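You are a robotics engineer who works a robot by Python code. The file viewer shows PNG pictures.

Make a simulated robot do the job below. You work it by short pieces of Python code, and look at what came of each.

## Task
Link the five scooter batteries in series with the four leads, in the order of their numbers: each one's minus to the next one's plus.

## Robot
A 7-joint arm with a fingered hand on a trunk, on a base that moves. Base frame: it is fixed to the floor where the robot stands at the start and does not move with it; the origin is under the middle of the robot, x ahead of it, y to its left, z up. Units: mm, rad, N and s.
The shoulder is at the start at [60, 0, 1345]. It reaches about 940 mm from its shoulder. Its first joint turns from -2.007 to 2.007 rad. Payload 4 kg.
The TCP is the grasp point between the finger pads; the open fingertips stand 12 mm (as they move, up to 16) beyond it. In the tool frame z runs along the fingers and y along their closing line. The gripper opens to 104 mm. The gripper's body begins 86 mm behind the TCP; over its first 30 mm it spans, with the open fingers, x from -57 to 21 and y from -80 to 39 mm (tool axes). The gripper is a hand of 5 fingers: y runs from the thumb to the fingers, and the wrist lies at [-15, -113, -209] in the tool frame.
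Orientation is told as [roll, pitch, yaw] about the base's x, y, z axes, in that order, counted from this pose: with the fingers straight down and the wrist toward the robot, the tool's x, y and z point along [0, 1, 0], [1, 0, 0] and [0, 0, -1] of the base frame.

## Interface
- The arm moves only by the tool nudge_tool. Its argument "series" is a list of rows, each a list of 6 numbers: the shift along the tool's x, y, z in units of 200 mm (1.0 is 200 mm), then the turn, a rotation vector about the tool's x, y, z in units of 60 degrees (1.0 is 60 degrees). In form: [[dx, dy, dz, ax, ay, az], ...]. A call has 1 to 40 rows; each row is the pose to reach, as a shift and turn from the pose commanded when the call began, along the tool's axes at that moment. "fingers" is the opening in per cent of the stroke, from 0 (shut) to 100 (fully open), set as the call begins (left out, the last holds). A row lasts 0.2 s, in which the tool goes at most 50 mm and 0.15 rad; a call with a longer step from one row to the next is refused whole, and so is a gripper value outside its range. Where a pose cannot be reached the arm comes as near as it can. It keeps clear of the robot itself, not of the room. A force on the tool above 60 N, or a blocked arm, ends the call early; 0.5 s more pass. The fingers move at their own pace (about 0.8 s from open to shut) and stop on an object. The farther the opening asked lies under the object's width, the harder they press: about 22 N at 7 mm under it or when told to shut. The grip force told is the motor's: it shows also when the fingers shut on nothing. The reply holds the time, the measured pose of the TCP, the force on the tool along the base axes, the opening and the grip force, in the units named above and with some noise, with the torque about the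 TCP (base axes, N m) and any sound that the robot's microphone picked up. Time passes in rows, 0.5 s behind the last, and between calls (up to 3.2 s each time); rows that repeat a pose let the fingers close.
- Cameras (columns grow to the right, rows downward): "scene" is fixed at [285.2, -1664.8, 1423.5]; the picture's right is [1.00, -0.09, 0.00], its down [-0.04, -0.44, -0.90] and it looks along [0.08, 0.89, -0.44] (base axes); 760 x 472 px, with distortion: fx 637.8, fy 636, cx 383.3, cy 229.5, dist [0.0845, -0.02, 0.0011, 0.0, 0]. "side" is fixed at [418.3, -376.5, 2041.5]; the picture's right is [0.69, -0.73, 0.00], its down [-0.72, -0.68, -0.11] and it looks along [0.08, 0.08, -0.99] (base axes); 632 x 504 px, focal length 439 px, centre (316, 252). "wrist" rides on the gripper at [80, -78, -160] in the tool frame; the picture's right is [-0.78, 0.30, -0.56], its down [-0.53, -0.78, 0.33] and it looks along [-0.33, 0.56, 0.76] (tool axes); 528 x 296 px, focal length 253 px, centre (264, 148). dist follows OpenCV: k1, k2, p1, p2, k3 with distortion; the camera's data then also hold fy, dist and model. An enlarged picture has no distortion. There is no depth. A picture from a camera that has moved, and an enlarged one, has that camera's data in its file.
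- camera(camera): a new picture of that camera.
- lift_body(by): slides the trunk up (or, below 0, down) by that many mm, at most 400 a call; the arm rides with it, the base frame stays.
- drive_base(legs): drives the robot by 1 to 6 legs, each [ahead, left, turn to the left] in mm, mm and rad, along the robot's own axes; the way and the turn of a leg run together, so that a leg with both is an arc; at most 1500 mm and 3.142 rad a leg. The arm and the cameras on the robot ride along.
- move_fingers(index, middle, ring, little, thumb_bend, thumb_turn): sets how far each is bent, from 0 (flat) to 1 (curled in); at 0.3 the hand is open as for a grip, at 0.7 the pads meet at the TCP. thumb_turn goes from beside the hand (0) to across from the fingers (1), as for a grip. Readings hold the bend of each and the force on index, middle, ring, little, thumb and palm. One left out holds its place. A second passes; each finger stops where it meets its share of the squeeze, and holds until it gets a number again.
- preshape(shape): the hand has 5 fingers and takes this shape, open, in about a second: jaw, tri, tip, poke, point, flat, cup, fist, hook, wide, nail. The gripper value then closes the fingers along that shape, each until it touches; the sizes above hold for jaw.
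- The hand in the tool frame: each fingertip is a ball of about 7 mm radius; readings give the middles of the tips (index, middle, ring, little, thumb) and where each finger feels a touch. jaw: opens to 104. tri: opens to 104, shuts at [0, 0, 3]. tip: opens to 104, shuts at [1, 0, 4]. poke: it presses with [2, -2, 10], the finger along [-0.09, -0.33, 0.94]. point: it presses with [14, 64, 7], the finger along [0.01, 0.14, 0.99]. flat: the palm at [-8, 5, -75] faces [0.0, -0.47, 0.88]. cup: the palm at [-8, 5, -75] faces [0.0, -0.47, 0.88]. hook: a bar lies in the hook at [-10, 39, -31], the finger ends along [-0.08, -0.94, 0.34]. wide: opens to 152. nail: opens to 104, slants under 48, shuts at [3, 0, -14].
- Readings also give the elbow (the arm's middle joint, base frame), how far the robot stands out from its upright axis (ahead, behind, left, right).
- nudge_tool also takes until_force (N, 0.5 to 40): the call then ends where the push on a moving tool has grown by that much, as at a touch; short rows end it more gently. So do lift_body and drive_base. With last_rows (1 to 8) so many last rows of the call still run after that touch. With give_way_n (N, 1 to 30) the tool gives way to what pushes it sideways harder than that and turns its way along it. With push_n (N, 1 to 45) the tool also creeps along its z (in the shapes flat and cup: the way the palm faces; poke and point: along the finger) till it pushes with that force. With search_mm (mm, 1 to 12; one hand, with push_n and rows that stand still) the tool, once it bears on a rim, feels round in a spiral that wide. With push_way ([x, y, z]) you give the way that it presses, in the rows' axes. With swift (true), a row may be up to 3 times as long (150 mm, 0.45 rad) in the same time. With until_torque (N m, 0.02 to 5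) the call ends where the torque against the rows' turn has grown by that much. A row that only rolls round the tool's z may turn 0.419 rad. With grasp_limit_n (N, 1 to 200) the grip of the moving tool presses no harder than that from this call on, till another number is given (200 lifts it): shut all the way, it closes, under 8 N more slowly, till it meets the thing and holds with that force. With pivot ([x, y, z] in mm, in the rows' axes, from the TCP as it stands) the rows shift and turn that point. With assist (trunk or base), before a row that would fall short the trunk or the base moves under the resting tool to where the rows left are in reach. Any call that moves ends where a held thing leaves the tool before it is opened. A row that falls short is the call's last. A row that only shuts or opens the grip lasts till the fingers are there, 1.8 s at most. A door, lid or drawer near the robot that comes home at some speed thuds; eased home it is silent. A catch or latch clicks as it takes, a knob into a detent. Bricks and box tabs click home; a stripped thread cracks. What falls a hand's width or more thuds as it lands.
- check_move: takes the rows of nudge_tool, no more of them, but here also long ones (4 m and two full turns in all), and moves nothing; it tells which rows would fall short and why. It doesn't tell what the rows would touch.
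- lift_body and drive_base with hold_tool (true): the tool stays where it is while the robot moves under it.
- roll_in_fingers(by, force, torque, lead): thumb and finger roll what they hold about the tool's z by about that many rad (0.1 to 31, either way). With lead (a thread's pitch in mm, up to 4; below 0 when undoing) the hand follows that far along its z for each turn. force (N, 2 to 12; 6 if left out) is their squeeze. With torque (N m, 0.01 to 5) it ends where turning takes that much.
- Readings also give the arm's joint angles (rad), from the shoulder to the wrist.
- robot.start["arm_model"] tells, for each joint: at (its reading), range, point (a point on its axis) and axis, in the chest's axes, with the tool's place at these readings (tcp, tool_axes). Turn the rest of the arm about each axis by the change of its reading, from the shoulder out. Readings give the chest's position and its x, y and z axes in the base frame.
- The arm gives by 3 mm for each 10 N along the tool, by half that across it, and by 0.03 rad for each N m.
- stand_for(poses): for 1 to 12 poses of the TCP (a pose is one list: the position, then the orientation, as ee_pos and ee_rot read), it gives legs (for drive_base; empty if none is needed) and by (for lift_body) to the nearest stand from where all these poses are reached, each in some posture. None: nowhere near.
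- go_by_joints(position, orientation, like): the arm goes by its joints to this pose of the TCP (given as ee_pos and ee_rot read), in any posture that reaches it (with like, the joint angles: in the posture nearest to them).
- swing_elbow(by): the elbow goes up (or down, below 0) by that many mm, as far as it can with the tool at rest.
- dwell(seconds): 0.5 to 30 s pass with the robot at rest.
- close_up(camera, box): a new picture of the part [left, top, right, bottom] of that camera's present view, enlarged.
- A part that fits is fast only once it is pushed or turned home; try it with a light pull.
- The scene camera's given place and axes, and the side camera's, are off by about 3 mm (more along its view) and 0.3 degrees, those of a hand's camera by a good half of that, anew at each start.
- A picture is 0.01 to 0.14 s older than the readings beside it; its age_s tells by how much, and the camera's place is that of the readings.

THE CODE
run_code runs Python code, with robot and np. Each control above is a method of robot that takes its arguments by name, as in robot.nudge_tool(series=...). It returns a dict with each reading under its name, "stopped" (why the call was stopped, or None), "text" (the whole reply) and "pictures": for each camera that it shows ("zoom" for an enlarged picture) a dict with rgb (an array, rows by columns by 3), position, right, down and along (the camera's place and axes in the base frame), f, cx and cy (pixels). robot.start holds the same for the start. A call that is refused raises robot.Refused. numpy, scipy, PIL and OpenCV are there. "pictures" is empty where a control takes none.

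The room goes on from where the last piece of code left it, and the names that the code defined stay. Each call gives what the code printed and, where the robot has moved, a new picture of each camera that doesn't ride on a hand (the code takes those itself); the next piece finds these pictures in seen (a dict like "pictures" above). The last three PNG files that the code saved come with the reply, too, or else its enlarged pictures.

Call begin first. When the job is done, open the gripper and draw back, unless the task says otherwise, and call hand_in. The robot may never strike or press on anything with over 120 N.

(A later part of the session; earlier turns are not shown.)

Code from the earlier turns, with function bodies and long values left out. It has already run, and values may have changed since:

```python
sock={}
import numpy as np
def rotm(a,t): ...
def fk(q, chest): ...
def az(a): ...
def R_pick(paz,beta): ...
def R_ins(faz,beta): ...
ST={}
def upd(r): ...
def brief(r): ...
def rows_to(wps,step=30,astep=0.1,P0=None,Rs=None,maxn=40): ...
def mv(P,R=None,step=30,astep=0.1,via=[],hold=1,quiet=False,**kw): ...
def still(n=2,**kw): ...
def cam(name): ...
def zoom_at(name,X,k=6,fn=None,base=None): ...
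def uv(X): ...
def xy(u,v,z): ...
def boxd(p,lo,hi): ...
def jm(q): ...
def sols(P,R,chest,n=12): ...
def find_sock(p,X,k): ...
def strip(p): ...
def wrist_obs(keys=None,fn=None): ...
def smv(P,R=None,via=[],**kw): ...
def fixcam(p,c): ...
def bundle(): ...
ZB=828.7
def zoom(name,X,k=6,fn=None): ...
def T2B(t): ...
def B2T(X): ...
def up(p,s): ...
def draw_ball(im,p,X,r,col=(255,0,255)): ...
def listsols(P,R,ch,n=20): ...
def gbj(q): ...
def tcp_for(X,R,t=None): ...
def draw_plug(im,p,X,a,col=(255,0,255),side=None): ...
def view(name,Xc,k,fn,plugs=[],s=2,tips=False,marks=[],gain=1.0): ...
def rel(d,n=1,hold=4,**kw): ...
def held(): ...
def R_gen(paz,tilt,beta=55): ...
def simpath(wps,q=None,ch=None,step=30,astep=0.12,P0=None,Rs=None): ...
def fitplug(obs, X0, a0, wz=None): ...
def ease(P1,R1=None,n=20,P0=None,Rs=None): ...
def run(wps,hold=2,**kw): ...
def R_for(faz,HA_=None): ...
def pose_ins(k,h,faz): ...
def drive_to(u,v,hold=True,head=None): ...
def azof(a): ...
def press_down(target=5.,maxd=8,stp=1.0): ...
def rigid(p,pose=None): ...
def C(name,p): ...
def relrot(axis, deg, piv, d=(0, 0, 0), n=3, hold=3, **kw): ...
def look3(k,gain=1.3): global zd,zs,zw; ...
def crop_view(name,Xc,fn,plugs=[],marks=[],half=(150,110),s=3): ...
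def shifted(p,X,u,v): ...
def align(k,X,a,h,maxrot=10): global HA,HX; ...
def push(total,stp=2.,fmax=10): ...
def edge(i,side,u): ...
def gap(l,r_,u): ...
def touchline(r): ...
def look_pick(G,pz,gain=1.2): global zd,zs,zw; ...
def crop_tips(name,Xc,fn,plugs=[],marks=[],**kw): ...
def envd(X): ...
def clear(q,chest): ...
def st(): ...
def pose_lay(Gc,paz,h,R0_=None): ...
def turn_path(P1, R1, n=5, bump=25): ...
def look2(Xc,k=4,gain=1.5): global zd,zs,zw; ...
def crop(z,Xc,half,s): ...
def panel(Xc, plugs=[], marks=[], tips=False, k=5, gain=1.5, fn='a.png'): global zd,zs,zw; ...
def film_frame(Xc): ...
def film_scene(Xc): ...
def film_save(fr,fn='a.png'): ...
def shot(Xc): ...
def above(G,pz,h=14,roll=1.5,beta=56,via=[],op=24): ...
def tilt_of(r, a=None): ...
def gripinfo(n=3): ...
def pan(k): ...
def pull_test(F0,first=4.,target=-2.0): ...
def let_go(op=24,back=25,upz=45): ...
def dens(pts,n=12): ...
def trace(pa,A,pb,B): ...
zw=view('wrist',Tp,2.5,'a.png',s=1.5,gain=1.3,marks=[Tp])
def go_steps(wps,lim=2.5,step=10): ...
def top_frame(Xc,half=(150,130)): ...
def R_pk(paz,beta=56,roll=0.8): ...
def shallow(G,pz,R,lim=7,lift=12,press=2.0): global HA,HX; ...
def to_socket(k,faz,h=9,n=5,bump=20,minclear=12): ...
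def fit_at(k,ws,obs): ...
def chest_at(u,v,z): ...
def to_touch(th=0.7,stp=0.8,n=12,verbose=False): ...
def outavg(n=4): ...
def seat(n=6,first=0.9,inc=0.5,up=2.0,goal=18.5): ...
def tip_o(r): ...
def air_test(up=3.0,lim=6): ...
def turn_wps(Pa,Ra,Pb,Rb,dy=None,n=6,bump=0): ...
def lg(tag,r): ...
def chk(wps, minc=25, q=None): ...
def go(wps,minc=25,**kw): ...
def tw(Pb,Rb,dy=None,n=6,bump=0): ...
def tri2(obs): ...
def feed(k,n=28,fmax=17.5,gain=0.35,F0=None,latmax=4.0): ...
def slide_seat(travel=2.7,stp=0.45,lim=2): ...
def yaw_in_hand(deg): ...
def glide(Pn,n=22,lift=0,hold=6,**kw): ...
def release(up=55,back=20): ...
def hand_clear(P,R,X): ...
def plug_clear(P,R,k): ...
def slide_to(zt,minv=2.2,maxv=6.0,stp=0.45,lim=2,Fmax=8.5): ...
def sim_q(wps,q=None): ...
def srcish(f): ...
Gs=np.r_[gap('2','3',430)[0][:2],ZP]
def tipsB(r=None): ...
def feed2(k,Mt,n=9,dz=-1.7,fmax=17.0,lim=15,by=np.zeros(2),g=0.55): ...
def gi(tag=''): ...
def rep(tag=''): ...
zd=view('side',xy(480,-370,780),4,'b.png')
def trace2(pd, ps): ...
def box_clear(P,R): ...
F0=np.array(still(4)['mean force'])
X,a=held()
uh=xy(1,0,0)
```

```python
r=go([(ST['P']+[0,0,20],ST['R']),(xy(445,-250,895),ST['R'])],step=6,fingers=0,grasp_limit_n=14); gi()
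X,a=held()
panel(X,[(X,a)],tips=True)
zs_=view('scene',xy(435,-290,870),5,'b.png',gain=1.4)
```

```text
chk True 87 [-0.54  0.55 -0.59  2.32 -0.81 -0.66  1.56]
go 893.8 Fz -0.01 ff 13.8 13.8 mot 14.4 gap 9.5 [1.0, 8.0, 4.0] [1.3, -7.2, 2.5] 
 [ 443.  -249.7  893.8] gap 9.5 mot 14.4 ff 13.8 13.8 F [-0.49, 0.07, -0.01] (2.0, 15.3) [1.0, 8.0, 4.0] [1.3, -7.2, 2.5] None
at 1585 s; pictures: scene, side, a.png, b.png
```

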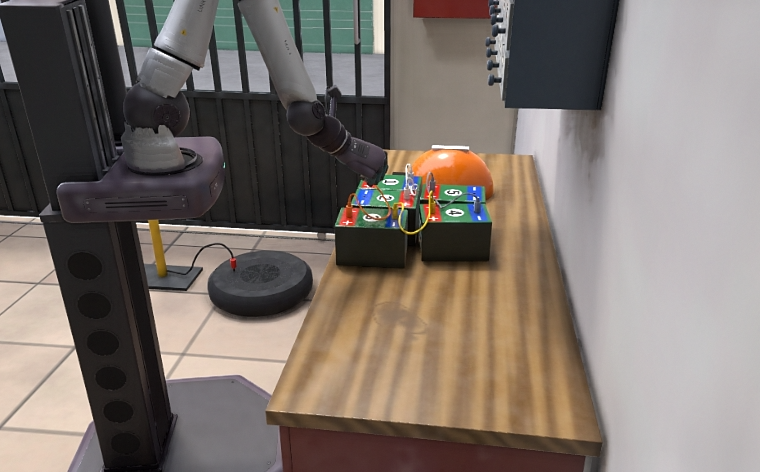

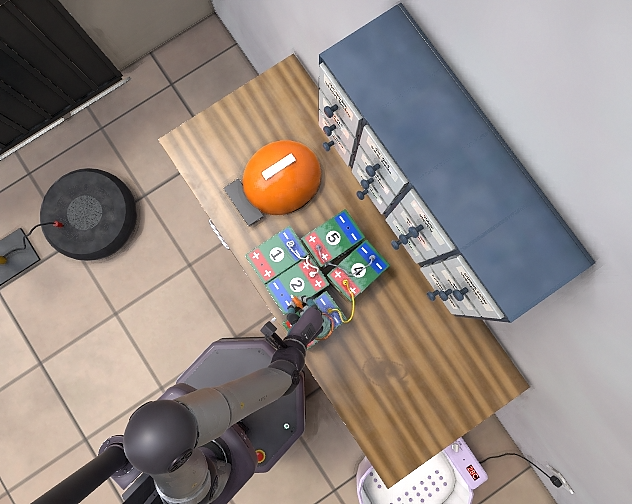

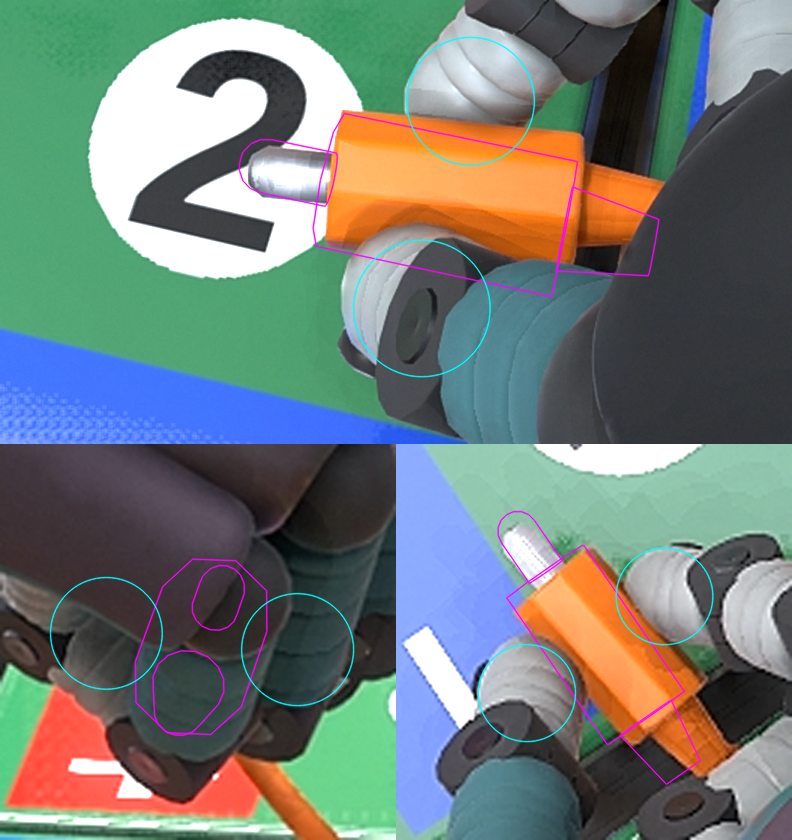

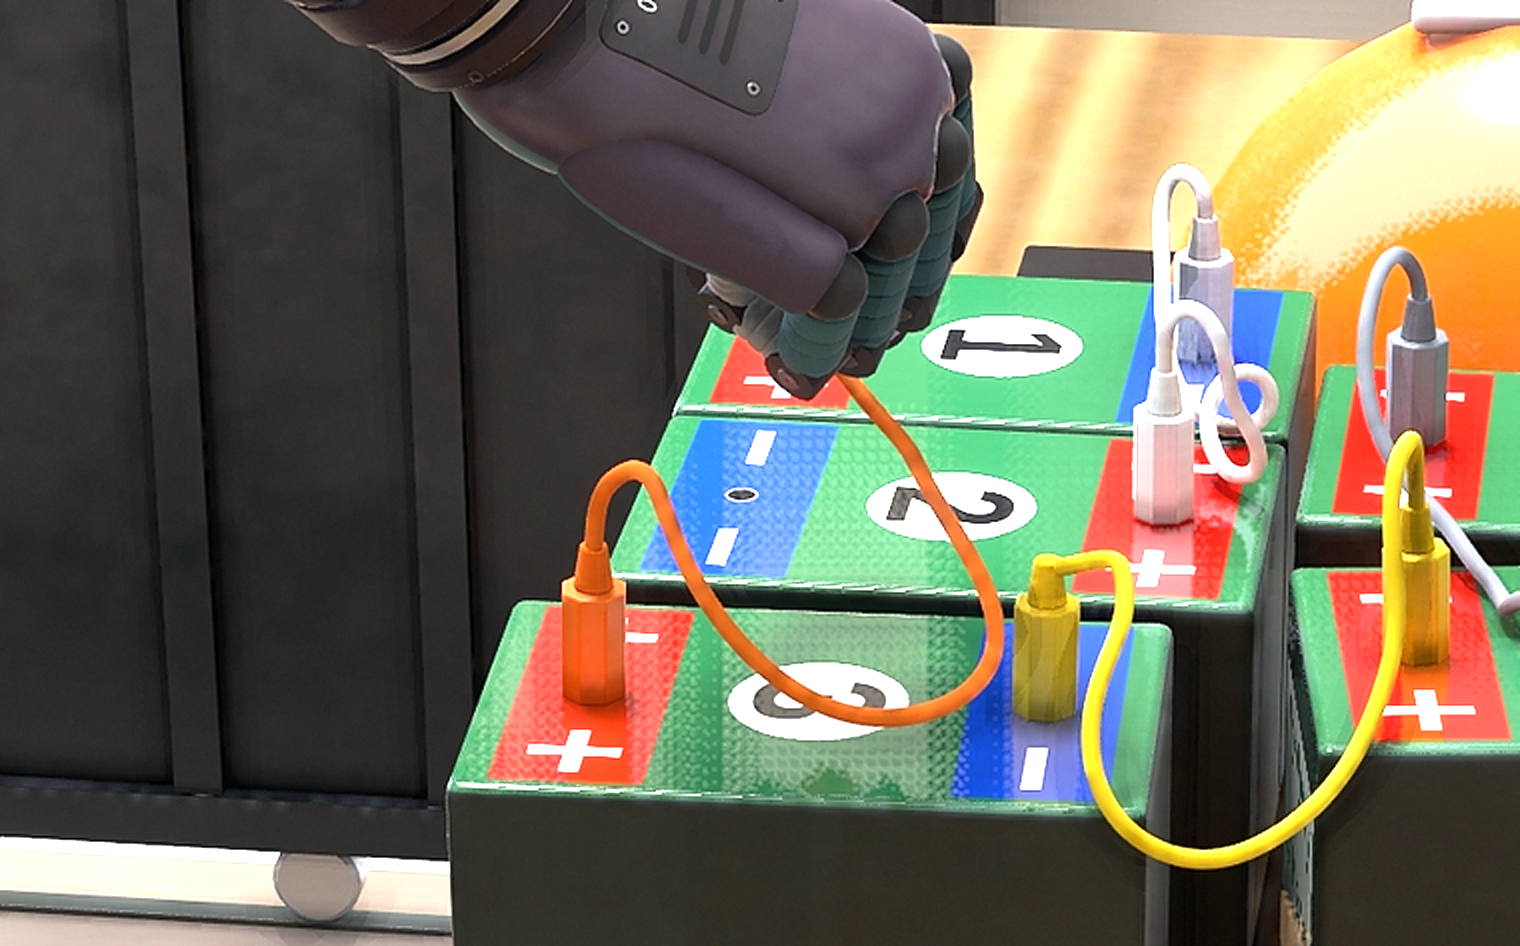

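```python
X0,a0=held()
X,a=fitplug([(zw,248,171,22.5),(zw,580,197,-12.7),(zd,508,528,22.5),(zd,716,762,-22)],X0,a0,wz=X0[2]+1.5)
HX=ST['R'].T@(X-ST['P']); HA=ST['R'].T@a; print(HX,HA,azof(a))
faz=-22
Ph,Rh=pose_ins('2-',40,faz); P9,R9=pose_ins('2-',11,faz)
w=tw(Ph+xy(8,0,6),Rh,n=8,bump=8)+[(Ph,Rh),(P9,R9)]
print([(round(plug_clear(p,R_,'3+')),round(plug_clear(p,R_,'2+'))) for p,R_ in w],sim_q(w))
r=go(w); gi(); print(ST['q'])
zs_=view('scene',xy(435,-270,870),5,'b.png',gain=1.4)
pan('2-')
```

```text
res [ 0.4 -0.3  0.2 -0.1 -0.3  0.2 -0.5 -0.4]
[0.6  1.78 2.37] [ 0.8  -0.22  0.55] 85.76228325124964
[(71, 61), (74, 62), (76, 65), (79, 71), (80, 75), (78, 77), (74, 80), (70, 84), (68, 89), (59, 82)] (True, 79, np.float64(0.3), array([-1.44,  1.43, -0.95,  2.45,  0.17, -1.36,  0.11]))
chk True 79 [-1.44  1.43 -0.95  2.45  0.17 -1.36  0.11]
go 865.4 Fz -0.48 ff 13.6 13.7 mot 13.7 gap 9.0 [0.0, 8.2, 4.0] [2.3, -6.7, 2.6] 
 [ 416.5 -211.6  865.4] gap 9.0 mot 13.7 ff 13.6 13.7 F [-0.15, 0.21, -0.48] (2.0, 15.1) [0.0, 8.2, 4.0] [2.3, -6.7, 2.6] None
[-1.46  1.46 -0.96  2.45  0.18 -1.35  0.14]
at 1589 s; pictures: scene, side, b.png, a.png
```

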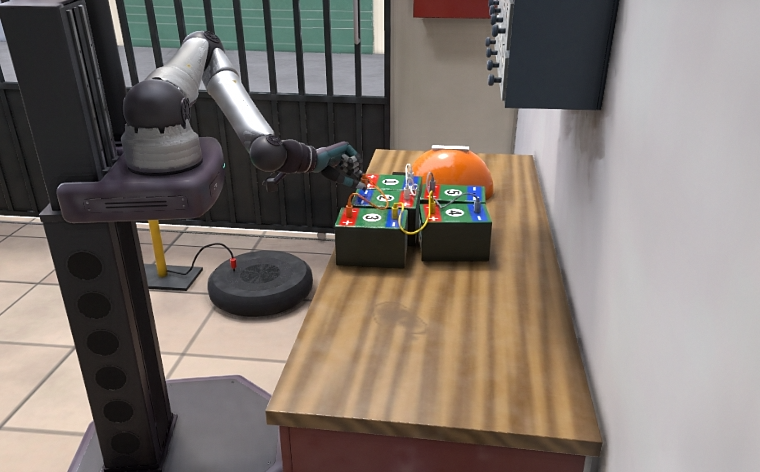

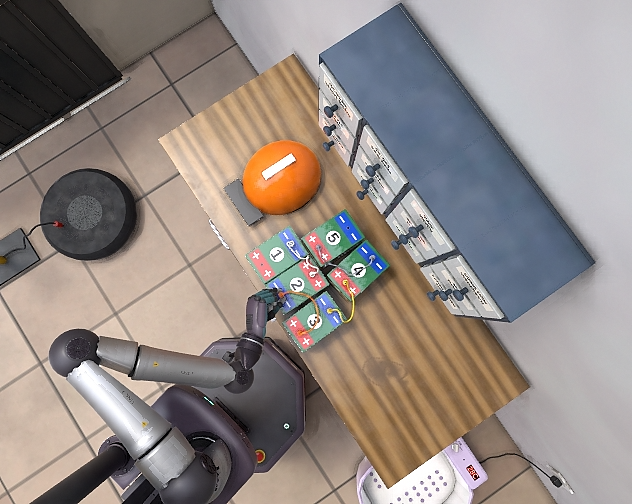

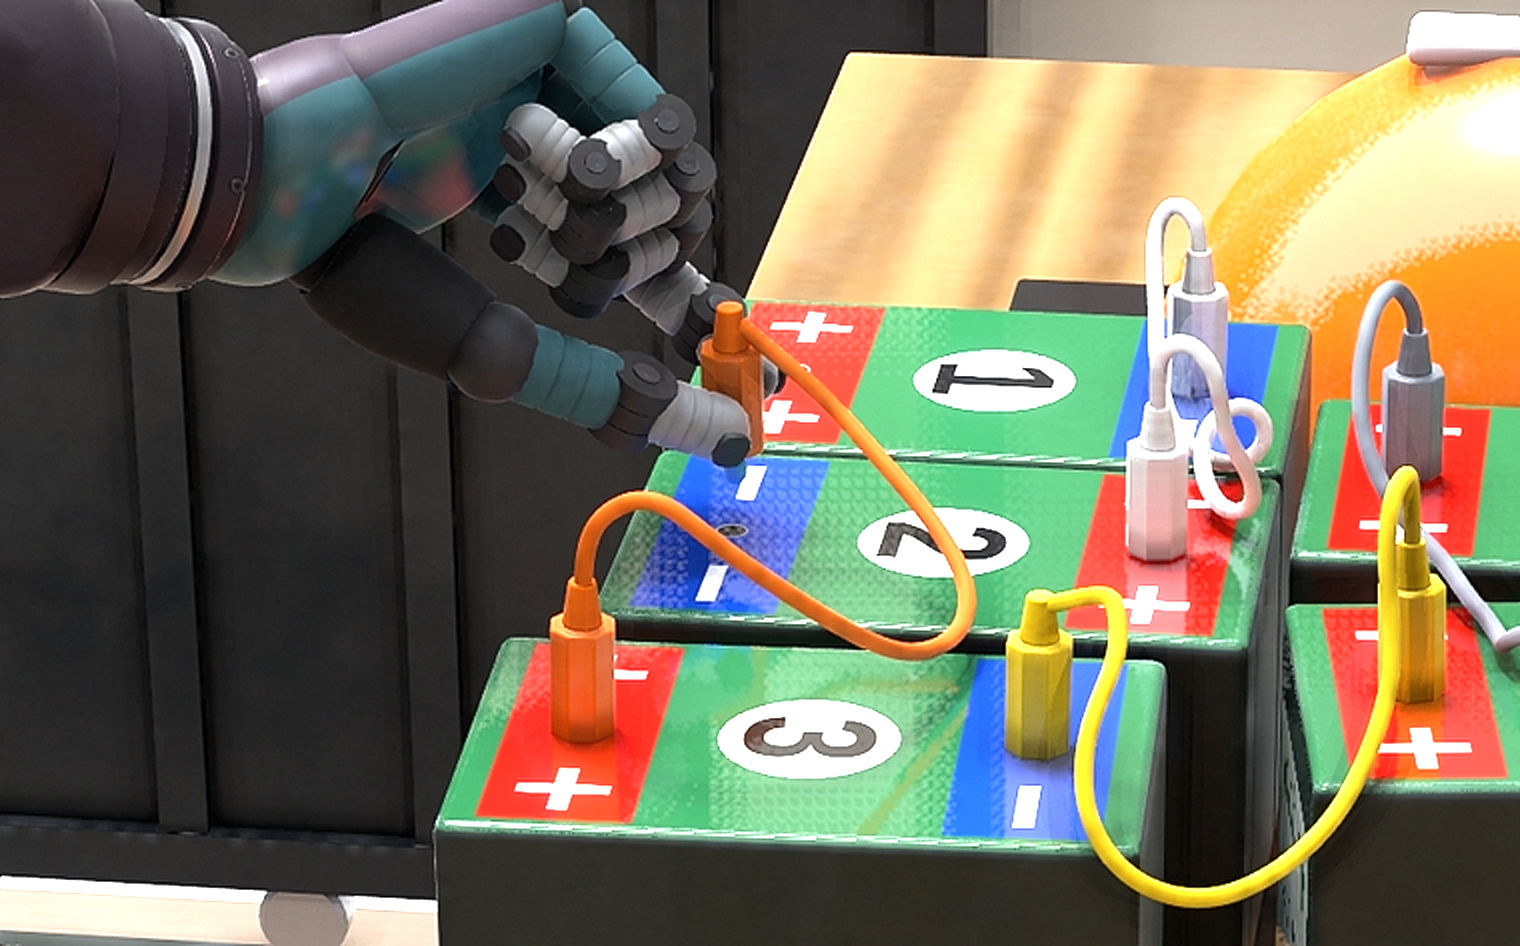

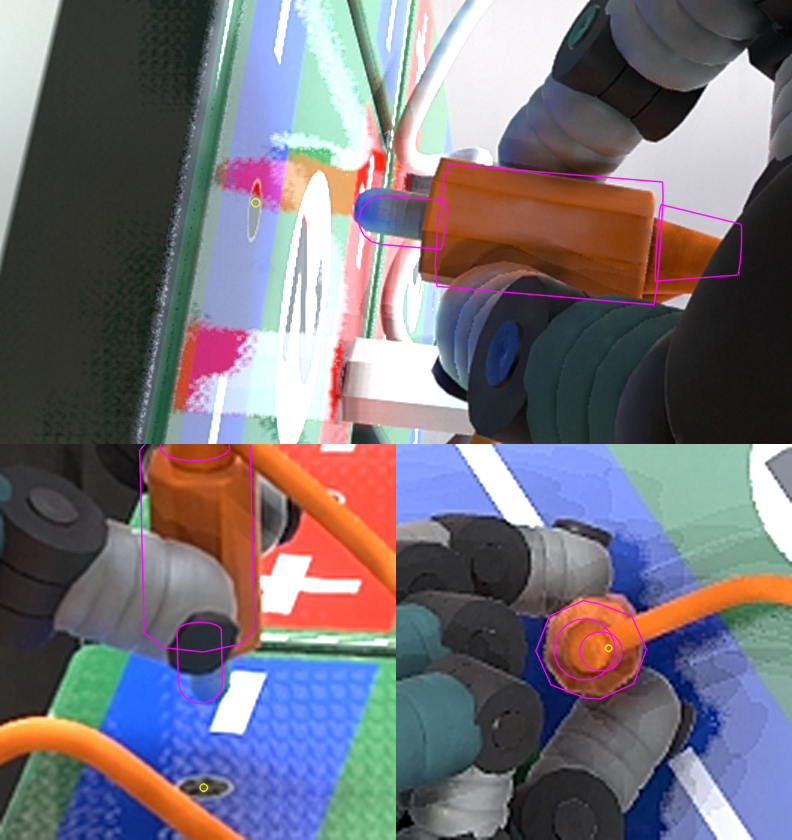

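```python
X,a=fit_at('2-',(254,211),[('w',379,211,20),('w',650,245,-12.7),('s',208,685,20),('s',201,468,-12.7),('d',591,648,-12.7)])
r=align('2-',X,a,3.0)
gi()
panel(sock['2-']+[0,0,20],[],marks=[sock['2-']],k=4.5)
```

```text
res [-0.7 -0.1 -0.7  0.8  0.1 -0.1 -0.1 -1.3 -0.3 -0.2]
axis [ 0.02  0.07 -1.  ] tip-sock [ 1.08  1.52 11.  ]
pos [361.1, -296.2, 857.6] rot [-0.974, -0.143, 1.187] F [0.02, -0.35, 0.21] gap 9.0 ff 14.1 stop None
   | touch: [[1.0, 7.9, 3.4], -, -, -, [2.0, -5.9, 3.3]]
[13.7, 0.1, 0.1, 0.0, 13.7, 0.0]
 [ 416.7 -210.7  857.6] gap 9.0 mot 14.1 ff 13.7 13.7 F [0.02, -0.35, 0.21] (1.9, 13.8) [1.0, 7.9, 3.4] [2.0, -5.9, 3.3] None
at 1590 s; pictures: scene, side, a.png
```

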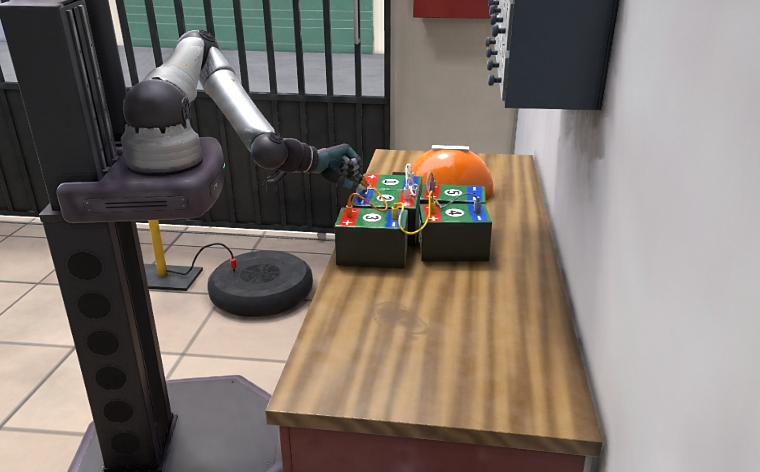

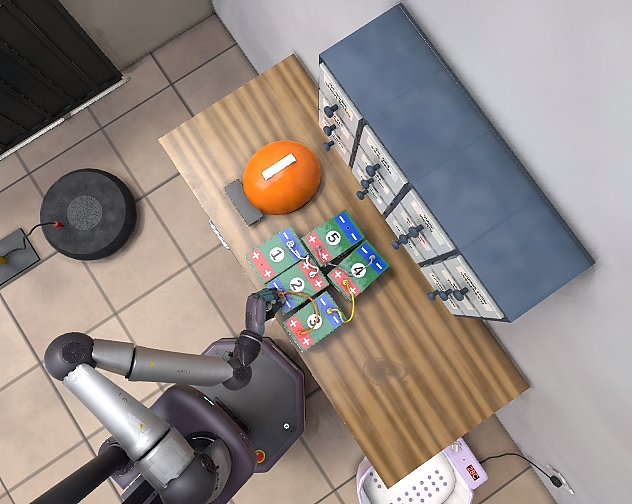

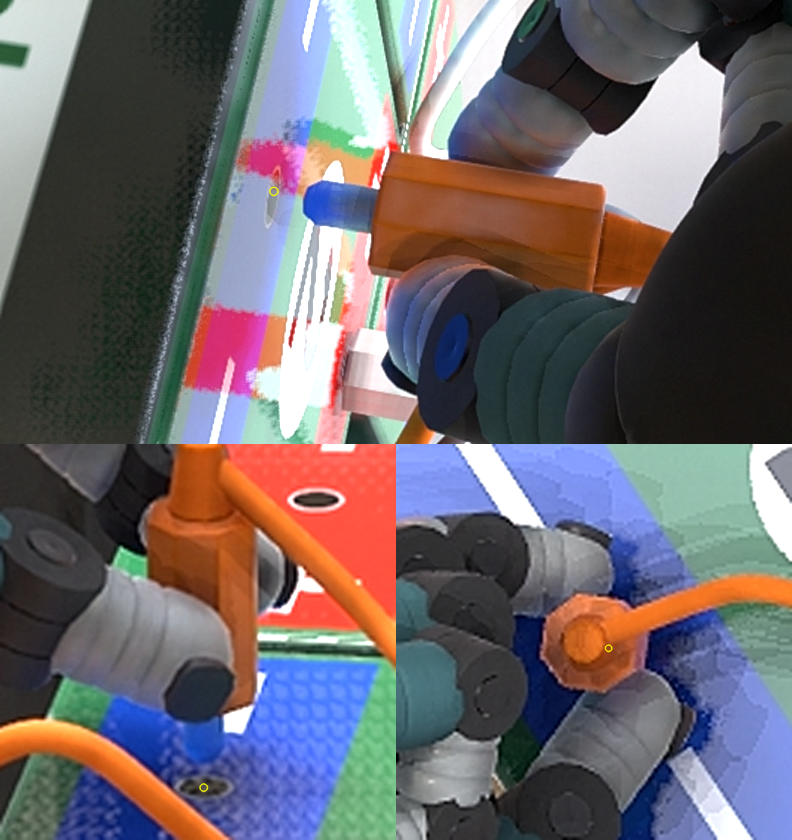

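```python
X,a=fit_at('2-',(273,197),[('w',326,204,20),('w',599,239,-12.7),('s',204,744,20),('s',199,516,-12.7),('d',590,641,-12.7)])
d=sock['2-']+[0,0,1.2]-(X+a*23); print(d)
r=rel(d)
F0=np.array(still(4)['mean force']); RK='2-'
rep()
panel(sock['2-']+[0,0,20],[],marks=[sock['2-']],k=4.5)
```

```text
res [-0.4 -0.1 -0.4  0.6  0.1  0.   0.2 -0.7 -0.5 -0. ]
axis [-0.   -0.01 -1.  ] tip-sock [0.25 0.16 3.01]
[-0.25 -0.16 -1.81]
 P [ 359.9 -296.3  855.7] F [0. 0. 0.] ff 13.7 13.7 mot 14.0 M-s [-1.2 -1.5 24.1] i-t [ 9.  21.6  0.9] line 2.1
at 1592 s; pictures: scene, side, a.png
```

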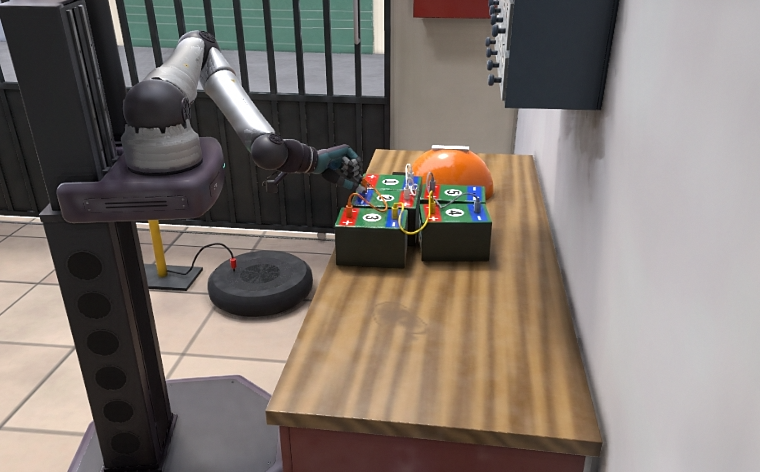

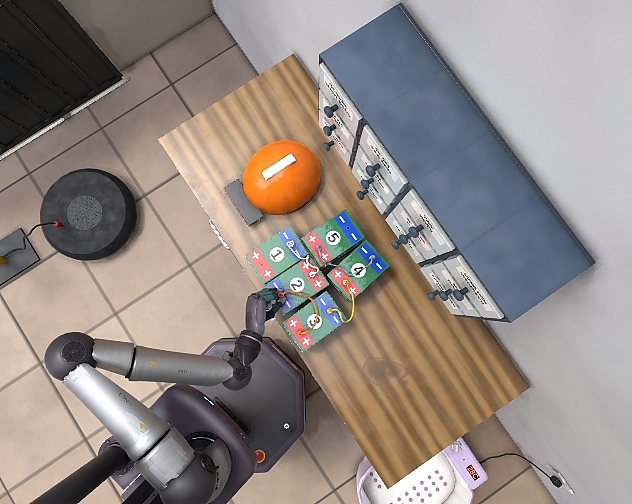

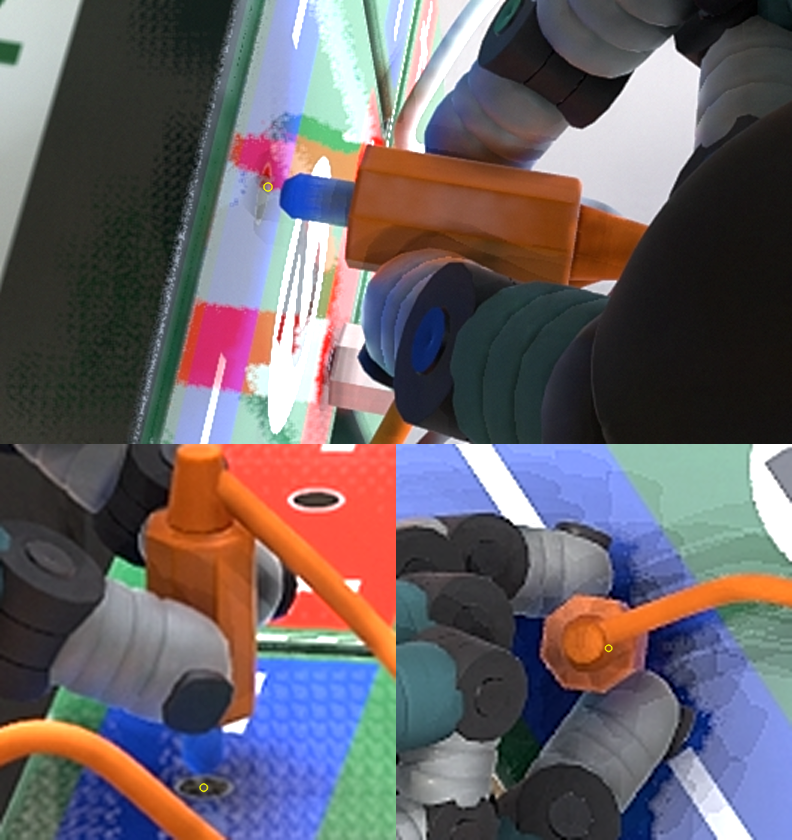

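```python
ok=feed2('2-',np.array([-0.5,-1.7]),n=8,dz=-1.4,fmax=15,lim=17,g=0.35)
print(ok)
panel(sock['2-']+[0,0,20],[],marks=[sock['2-']],k=4.5)
```

```text
[ 0.2 -0.1 -1.4] P [ 362.  -295.8  854.4] F [0.  0.2 0.4] ff 15.7 15.6 mot 17.4 M-s [ 1.2 -0.8 23.1] i-t [ 6.9 23.3 -2.4] line -5.5
[-0.6 -0.3 -1.4] P [ 360.2 -295.7  852.4] F [0.1 0.6 0. ] ff 16.4 16.5 mot 16.9 M-s [-0.7 -0.5 20.3] i-t [ 7.1 22.8 -0.7] line -1.7
[ 0.1 -0.4 -1.4] P [ 360.5 -297.1  852.6] F [1.  0.7 4.1] ff 16.9 16.7 mot 16.9 M-s [-1.  -1.5 19.9] i-t [ 8.4 22.1  0.6] line 1.4
[ 0.2 -0.1 -1.4] P [ 360.9 -297.   851.7] F [1.2 0.2 5.2] ff 16.7 16.5 mot 17.5 M-s [-1.2 -1.3 17.8] i-t [ 9.6 22.   2.8] line 6.7
[ 0.2 -0.1 -1.4] P [ 360.1 -296.3  850.7] F [1.  0.  6.1] ff 17.0 16.3 mot 17.4 M-s [-2.  -0.6 16.8] i-t [ 9.6 22.   2.8] line 6.7
[ 0.5 -0.4 -1.4] P [ 361.  -297.4  848. ] F [0.4 0.1 8.3] ff 17.1 16.4 mot 17.0 M-s [-1.1 -1.7 14.1] i-t [ 9.6 22.   2.8] line 6.8
[ 0.2  0.  -1.4] P [ 361.4 -297.7  848.1] F [0.8 0.5 9.5] ff 17.5 16.5 mot 17.0 M-s [-0.1 -2.  14.8] i-t [ 8.3 22.   1.7] line 4.0
[-0.1  0.1 -1.4] P [ 361.6 -297.6  847. ] F [ 0.5  0.9 11.1] ff 17.6 16.7 mot 17.2 M-s [-0.4 -2.  13.5] i-t [ 9.4 22.1  2.1] line 4.9
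False
at 1598 s; pictures: scene, side, a.png
```

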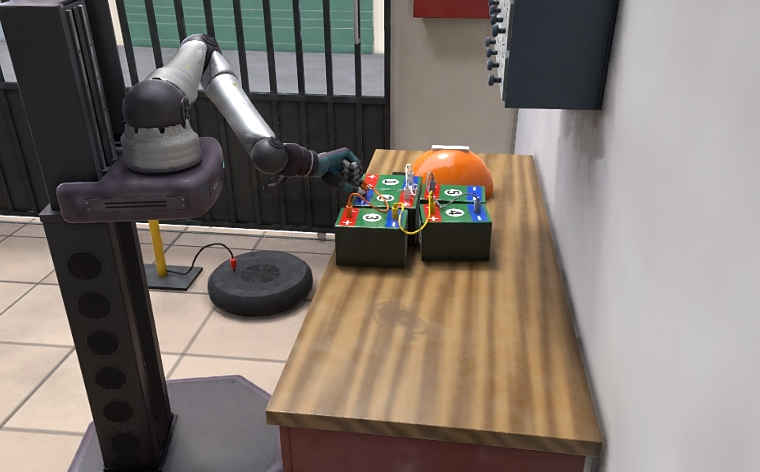

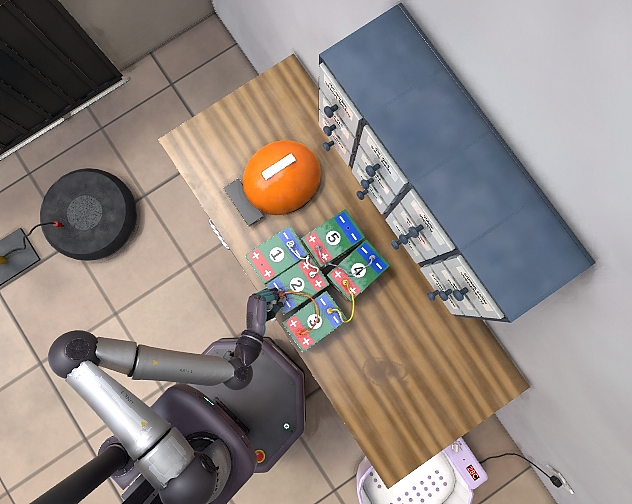

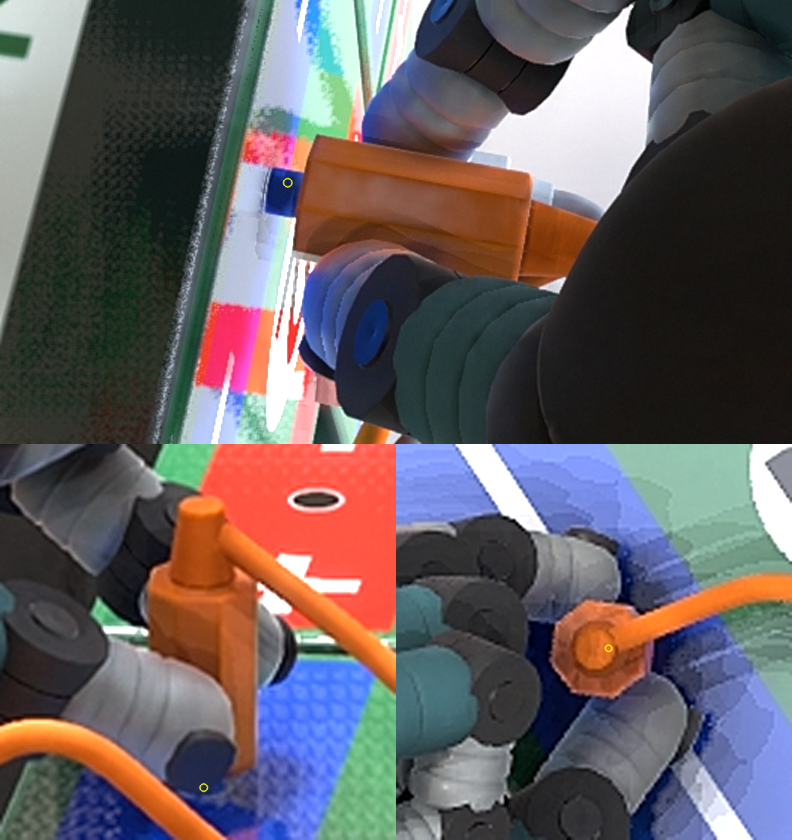

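```python
ok=feed2('2-',np.array([-0.5,-1.6]),n=6,dz=-1.3,fmax=17,lim=18,g=0.35)
print(ok)
panel(sock['2-']+[0,0,20],[],marks=[sock['2-']],k=4.5)
```

```text
[-0.   0.1 -1.3] P [ 360.5 -298.1  843.9] F [-0.8  0.2 10. ] ff 17.7 18.2 mot 18.0 M-s [ 0.3 -3.7 12.9] i-t [ 8.9 21.1  4.3] line 10.7
[-0.3  0.7 -1.3] P [ 360.4 -298.2  843.8] F [-0.6 -1.3 10.5] ff 17.9 19.1 mot 18.6 M-s [ 0.4 -3.2 13. ] i-t [ 9.4 22.2  4.6] line 10.9
[-0.3  0.6 -1.3] P [ 362.2 -295.7  845.6] F [-1.  -1.6 12. ] ff 16.9 18.6 mot 17.9 M-s [ 1.2 -1.  14.8] i-t [ 8.3 21.   2. ] line 5.1
[-0.6 -0.2 -1.3] P [ 359.6 -296.3  842.9] F [-0.8 -1.  10.8] ff 17.0 18.3 mot 17.8 M-s [-1.4 -1.6 12.1] i-t [ 8.3 21.   2. ] line 5.1
[ 0.3  0.  -1.3] P [ 359.2 -295.8  840.7] F [-0.3 -1.2 10.5] ff 17.1 18.2 mot 17.8 M-s [-1.5 -0.6  9.8] i-t [ 9.  22.   1.9] line 4.6
['heard: snap']
True
at 1602 s; pictures: scene, side, a.png
```

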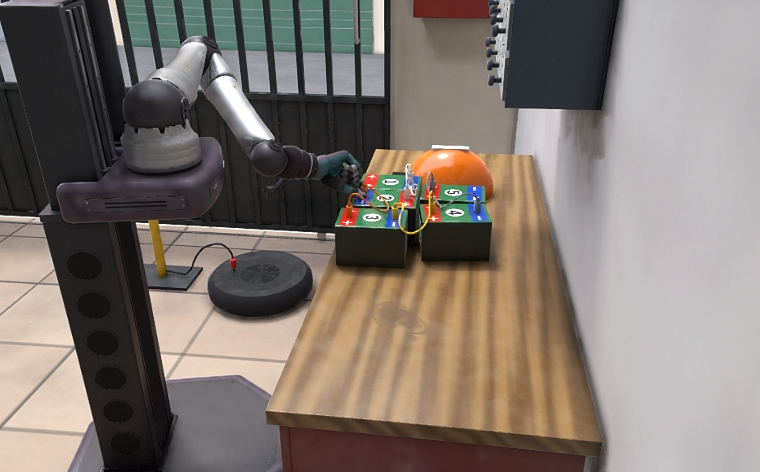

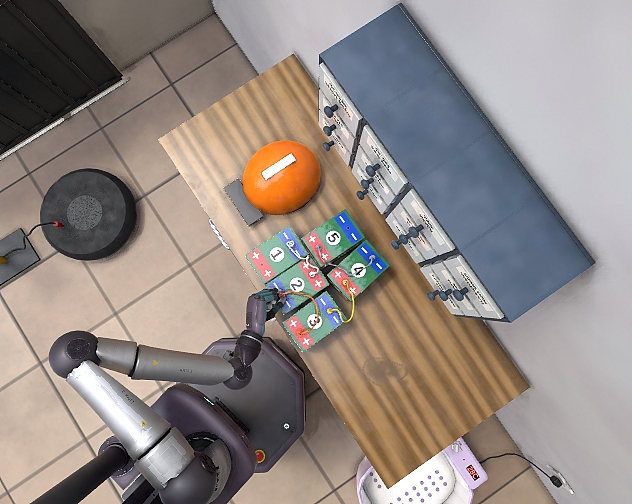

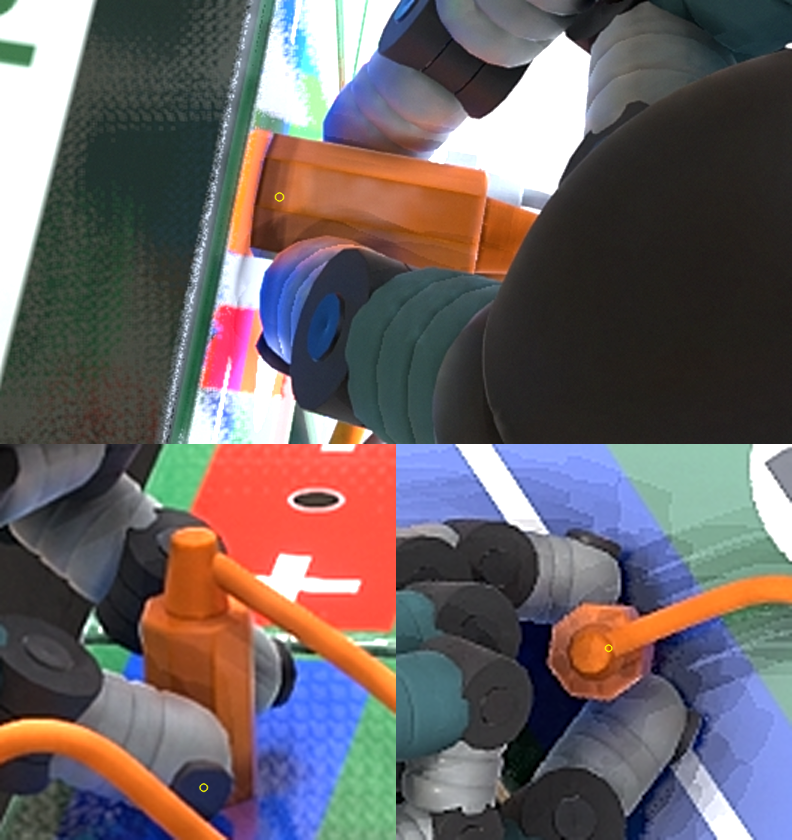

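```python
pull_test(F0); rep('pulled')
r=rel([0,0,-2.0],n=2); rep('relax')
r=still(4,fingers=19); rep('open')
fd=ST['R'][:,2].copy(); fd[2]=0; fd/=np.linalg.norm(fd); print(azof(fd))
r=rel(-fd*4+[0,0,6],n=2); rep('b0')
r=rel(-fd*16+[0,0,5],n=3); rep('b1')
r=rel(-fd*16+[0,0,20],n=3); rep('b2')
zw_=view('wrist',sock['2-']+[0,0,18],2.2,'a.png',gain=1.2)
zd=view('side',xy(530,-220,830),3.2,'b.png')
zs=view('scene',xy(530,-220,840),3.2,'c.png')
```

```text
pull [-0.52  0.23  3.42] []
pull [-0.56 -1.24  0.45] []
pull [-1.13 -0.92 -3.04] []
pulled P [ 359.7 -296.1  842. ] F [-1.  -0.6 -2. ] ff 16.9 17.4 mot 17.5 M-s [-1.4 -2.3 10.7] i-t [ 9.9 21.2  2.7] line 6.6
relax P [ 359.6 -295.6  841.5] F [-1.   0.2  2.2] ff 17.3 17.5 mot 17.5 M-s [-0.8 -1.5 10.5] i-t [ 8.7 20.6  2.1] line 5.4
open P [ 360.5 -296.3  840.8] F [-0.4  0.5  1.1] ff 0.0 0.0 mot 0.1 M-s [-0.1 -2.5 10. ] i-t [13.8 32.   3.7] line 6.0
-16.463559086966004
b0 P [ 357.7 -297.   847.1] F [0.5 0.1 0.5] ff 0.0 0.0 mot 0.1 M-s [-2.9 -3.2 16.3] i-t [13.8 32.   3.7] line 6.0
b1 P [ 340.6 -289.9  851.5] F [ 0.2 -0.1  0.2] ff 0.0 0.0 mot 0.0 M-s [-20.    3.9  20.7] i-t [13.8 32.   3.7] line 6.0
b2 P [ 326.9 -285.3  872.3] F [0.  0.3 0.5] ff 0.0 0.0 mot 0.1 M-s [-33.7   8.5  41.5] i-t [13.8 32.   3.7] line 6.0
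at 1613 s; pictures: scene, side, a.png, b.png, c.png
```

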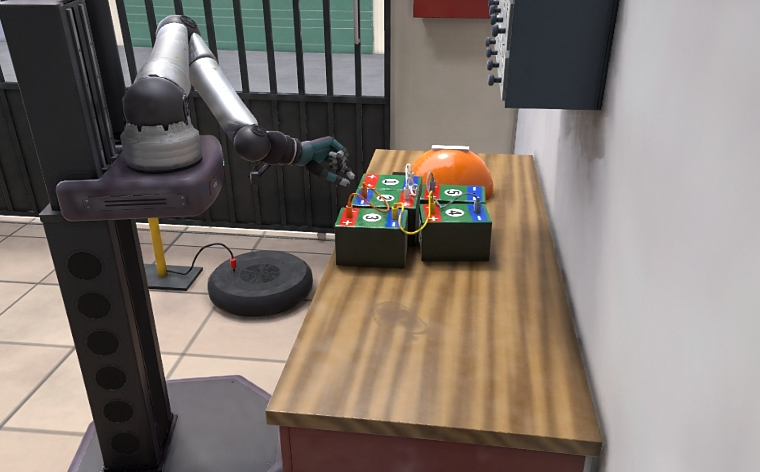

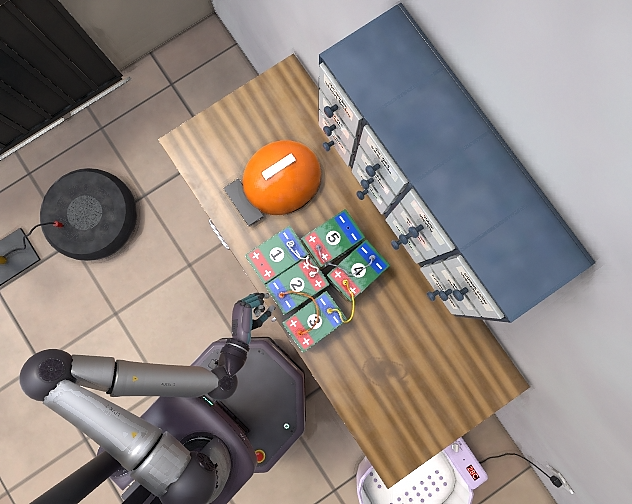

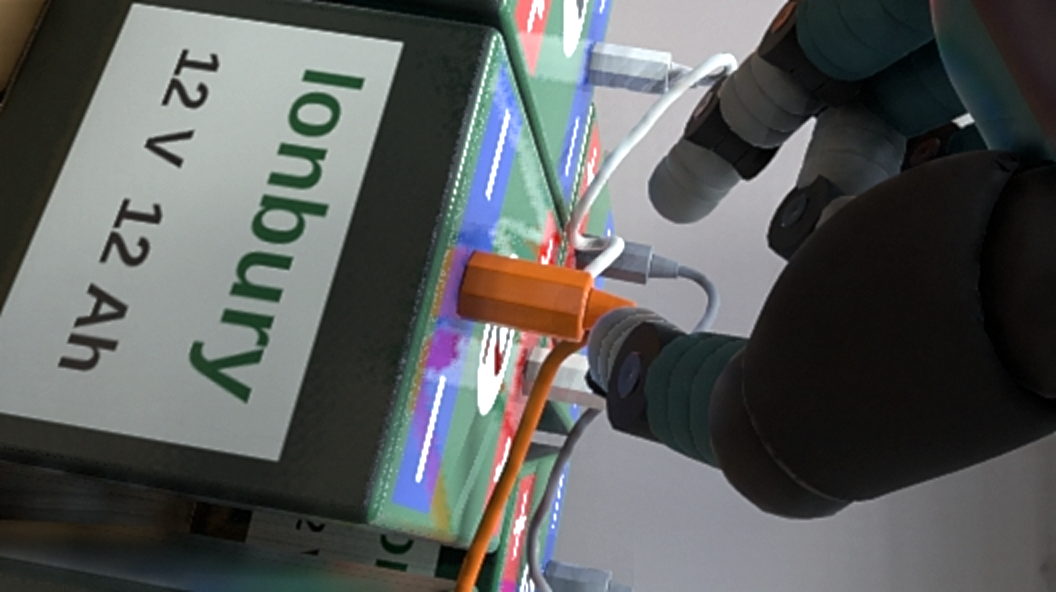

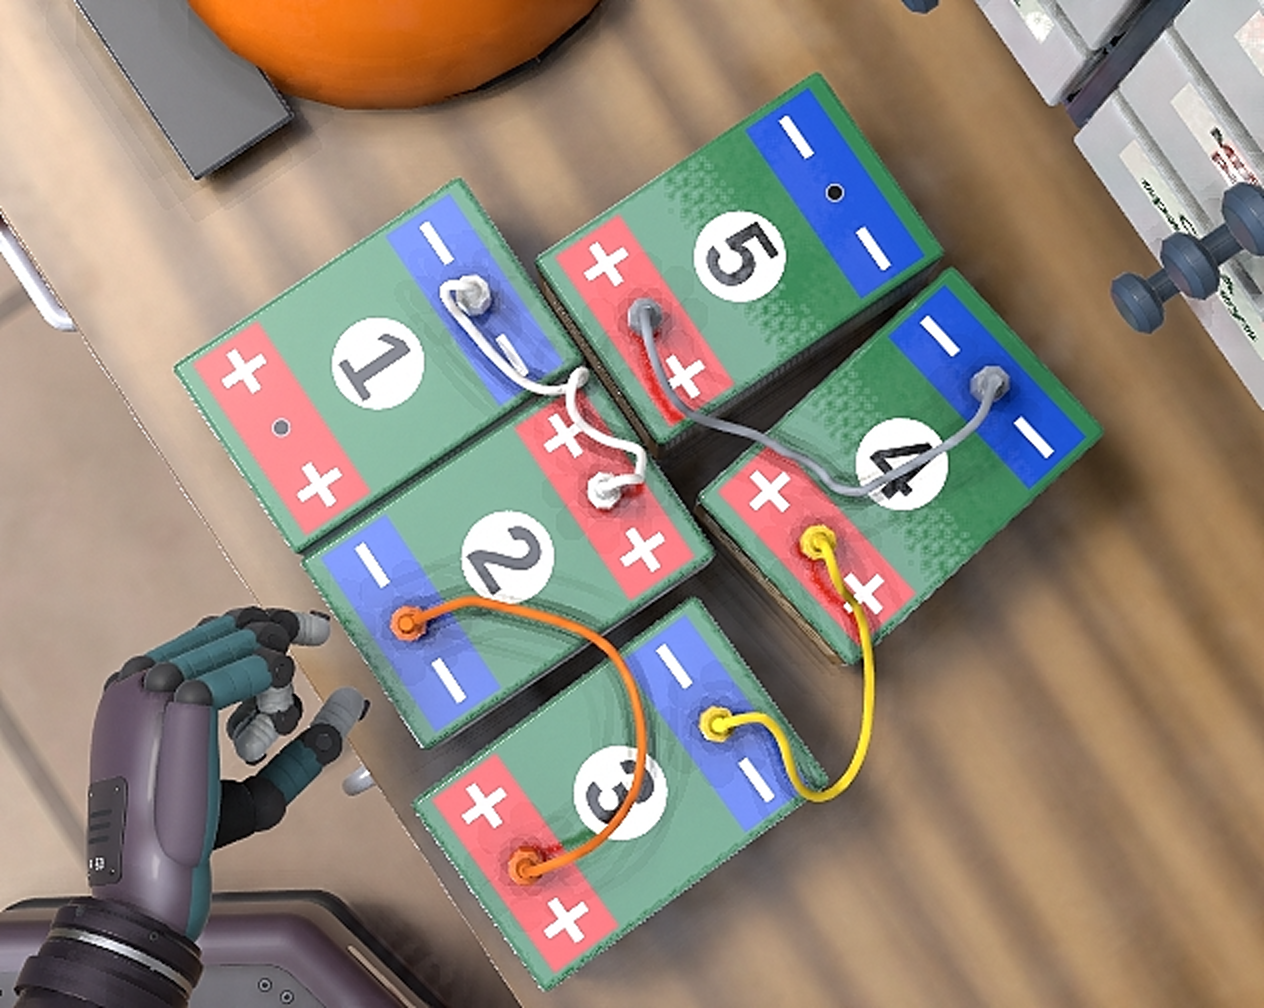

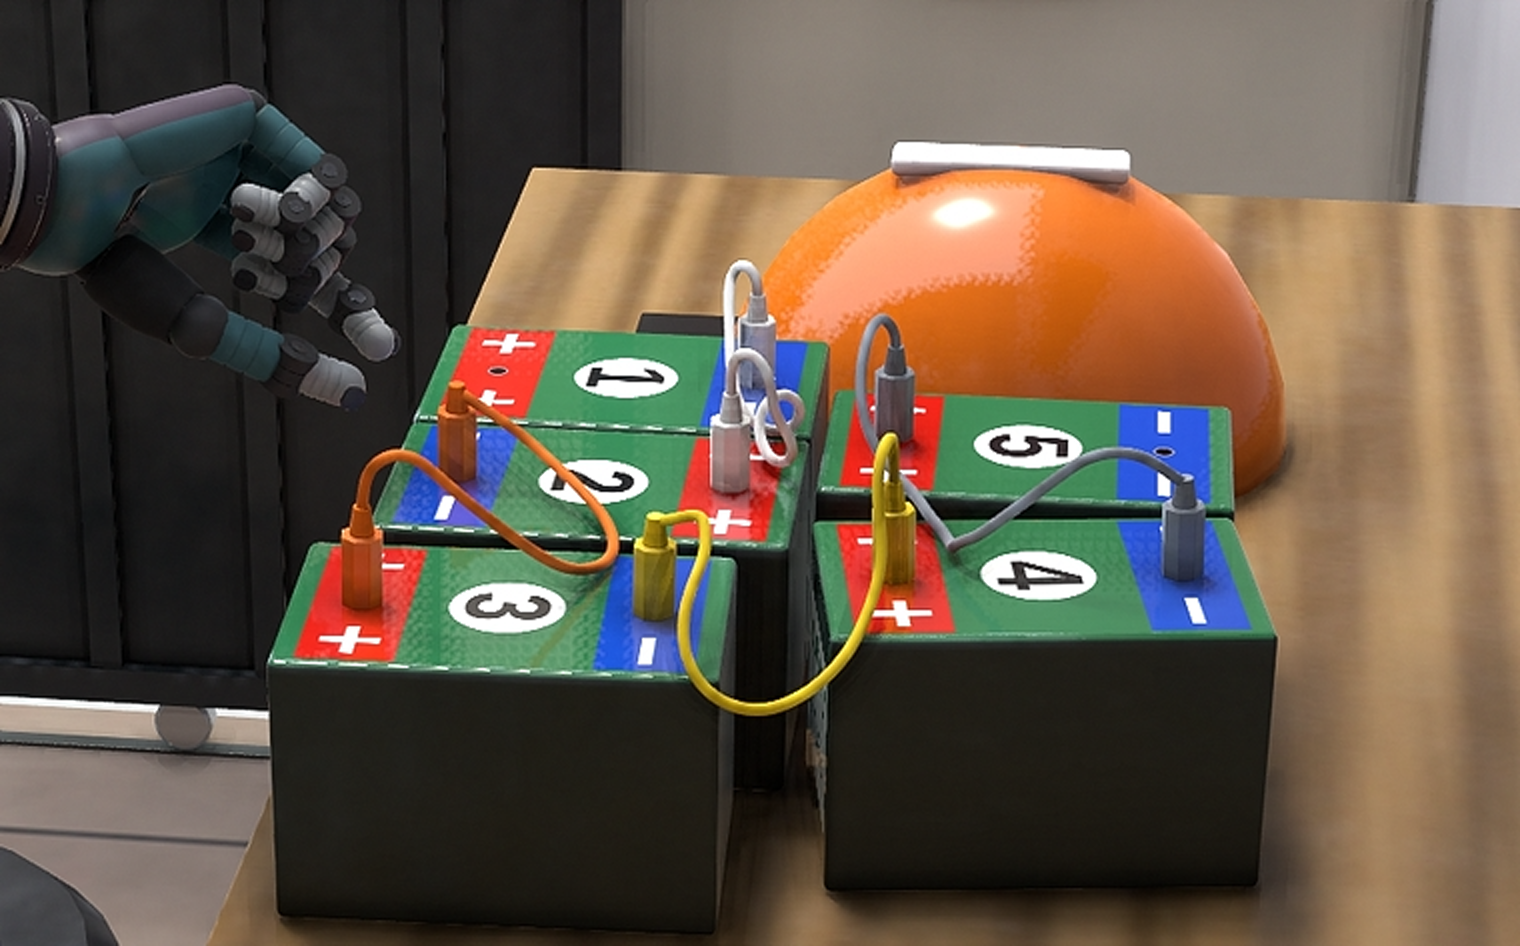

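```python
from PIL import Image
keys=['1-','2+','2-','3+','3-','4+','4-','5+']
sheet=np.zeros((2*420,4*330,3),np.uint8)
for i,k in enumerate(keys):
    Xc=sock[k]+[0,0,15]
    z=crop(zoom('scene',Xc,6),Xc,(55,70),3)
    im=np.ascontiguousarray(np.clip(z['rgb']*1.25,0,255).astype(np.uint8))
    for h in (0,25.4,34.7): draw_ball(im,z,sock[k]+[0,0,h],0.5,(255,0,255))
    sheet[(i//4)*420:(i//4)*420+im.shape[0],(i%4)*330:(i%4)*330+im.shape[1]]=im[:420,:330]
Image.fromarray(sheet).save('a.png')
r=go([(xy(350,-260,880),ST['R'])])
zw_=view('wrist',sock['3+']+[0,0,12],3,'b.png',gain=1.2)
zw_=view('wrist',xy(560,-250,845),2.2,'c.png',gain=1.2)
```

```text
chk False 111 [-1.41  1.36 -0.79  2.59  0.26 -1.46 -0.07]
Traceback (most recent call last):
  File "code297", line 11, in <module>
    r=go([(xy(350,-260,880),ST['R'])])
  File "code158", line 13, in go
    assert chk(wps,minc)
           ~~~^^^^^^^^^^
AssertionError
at 1613 s; pictures: a.png
```

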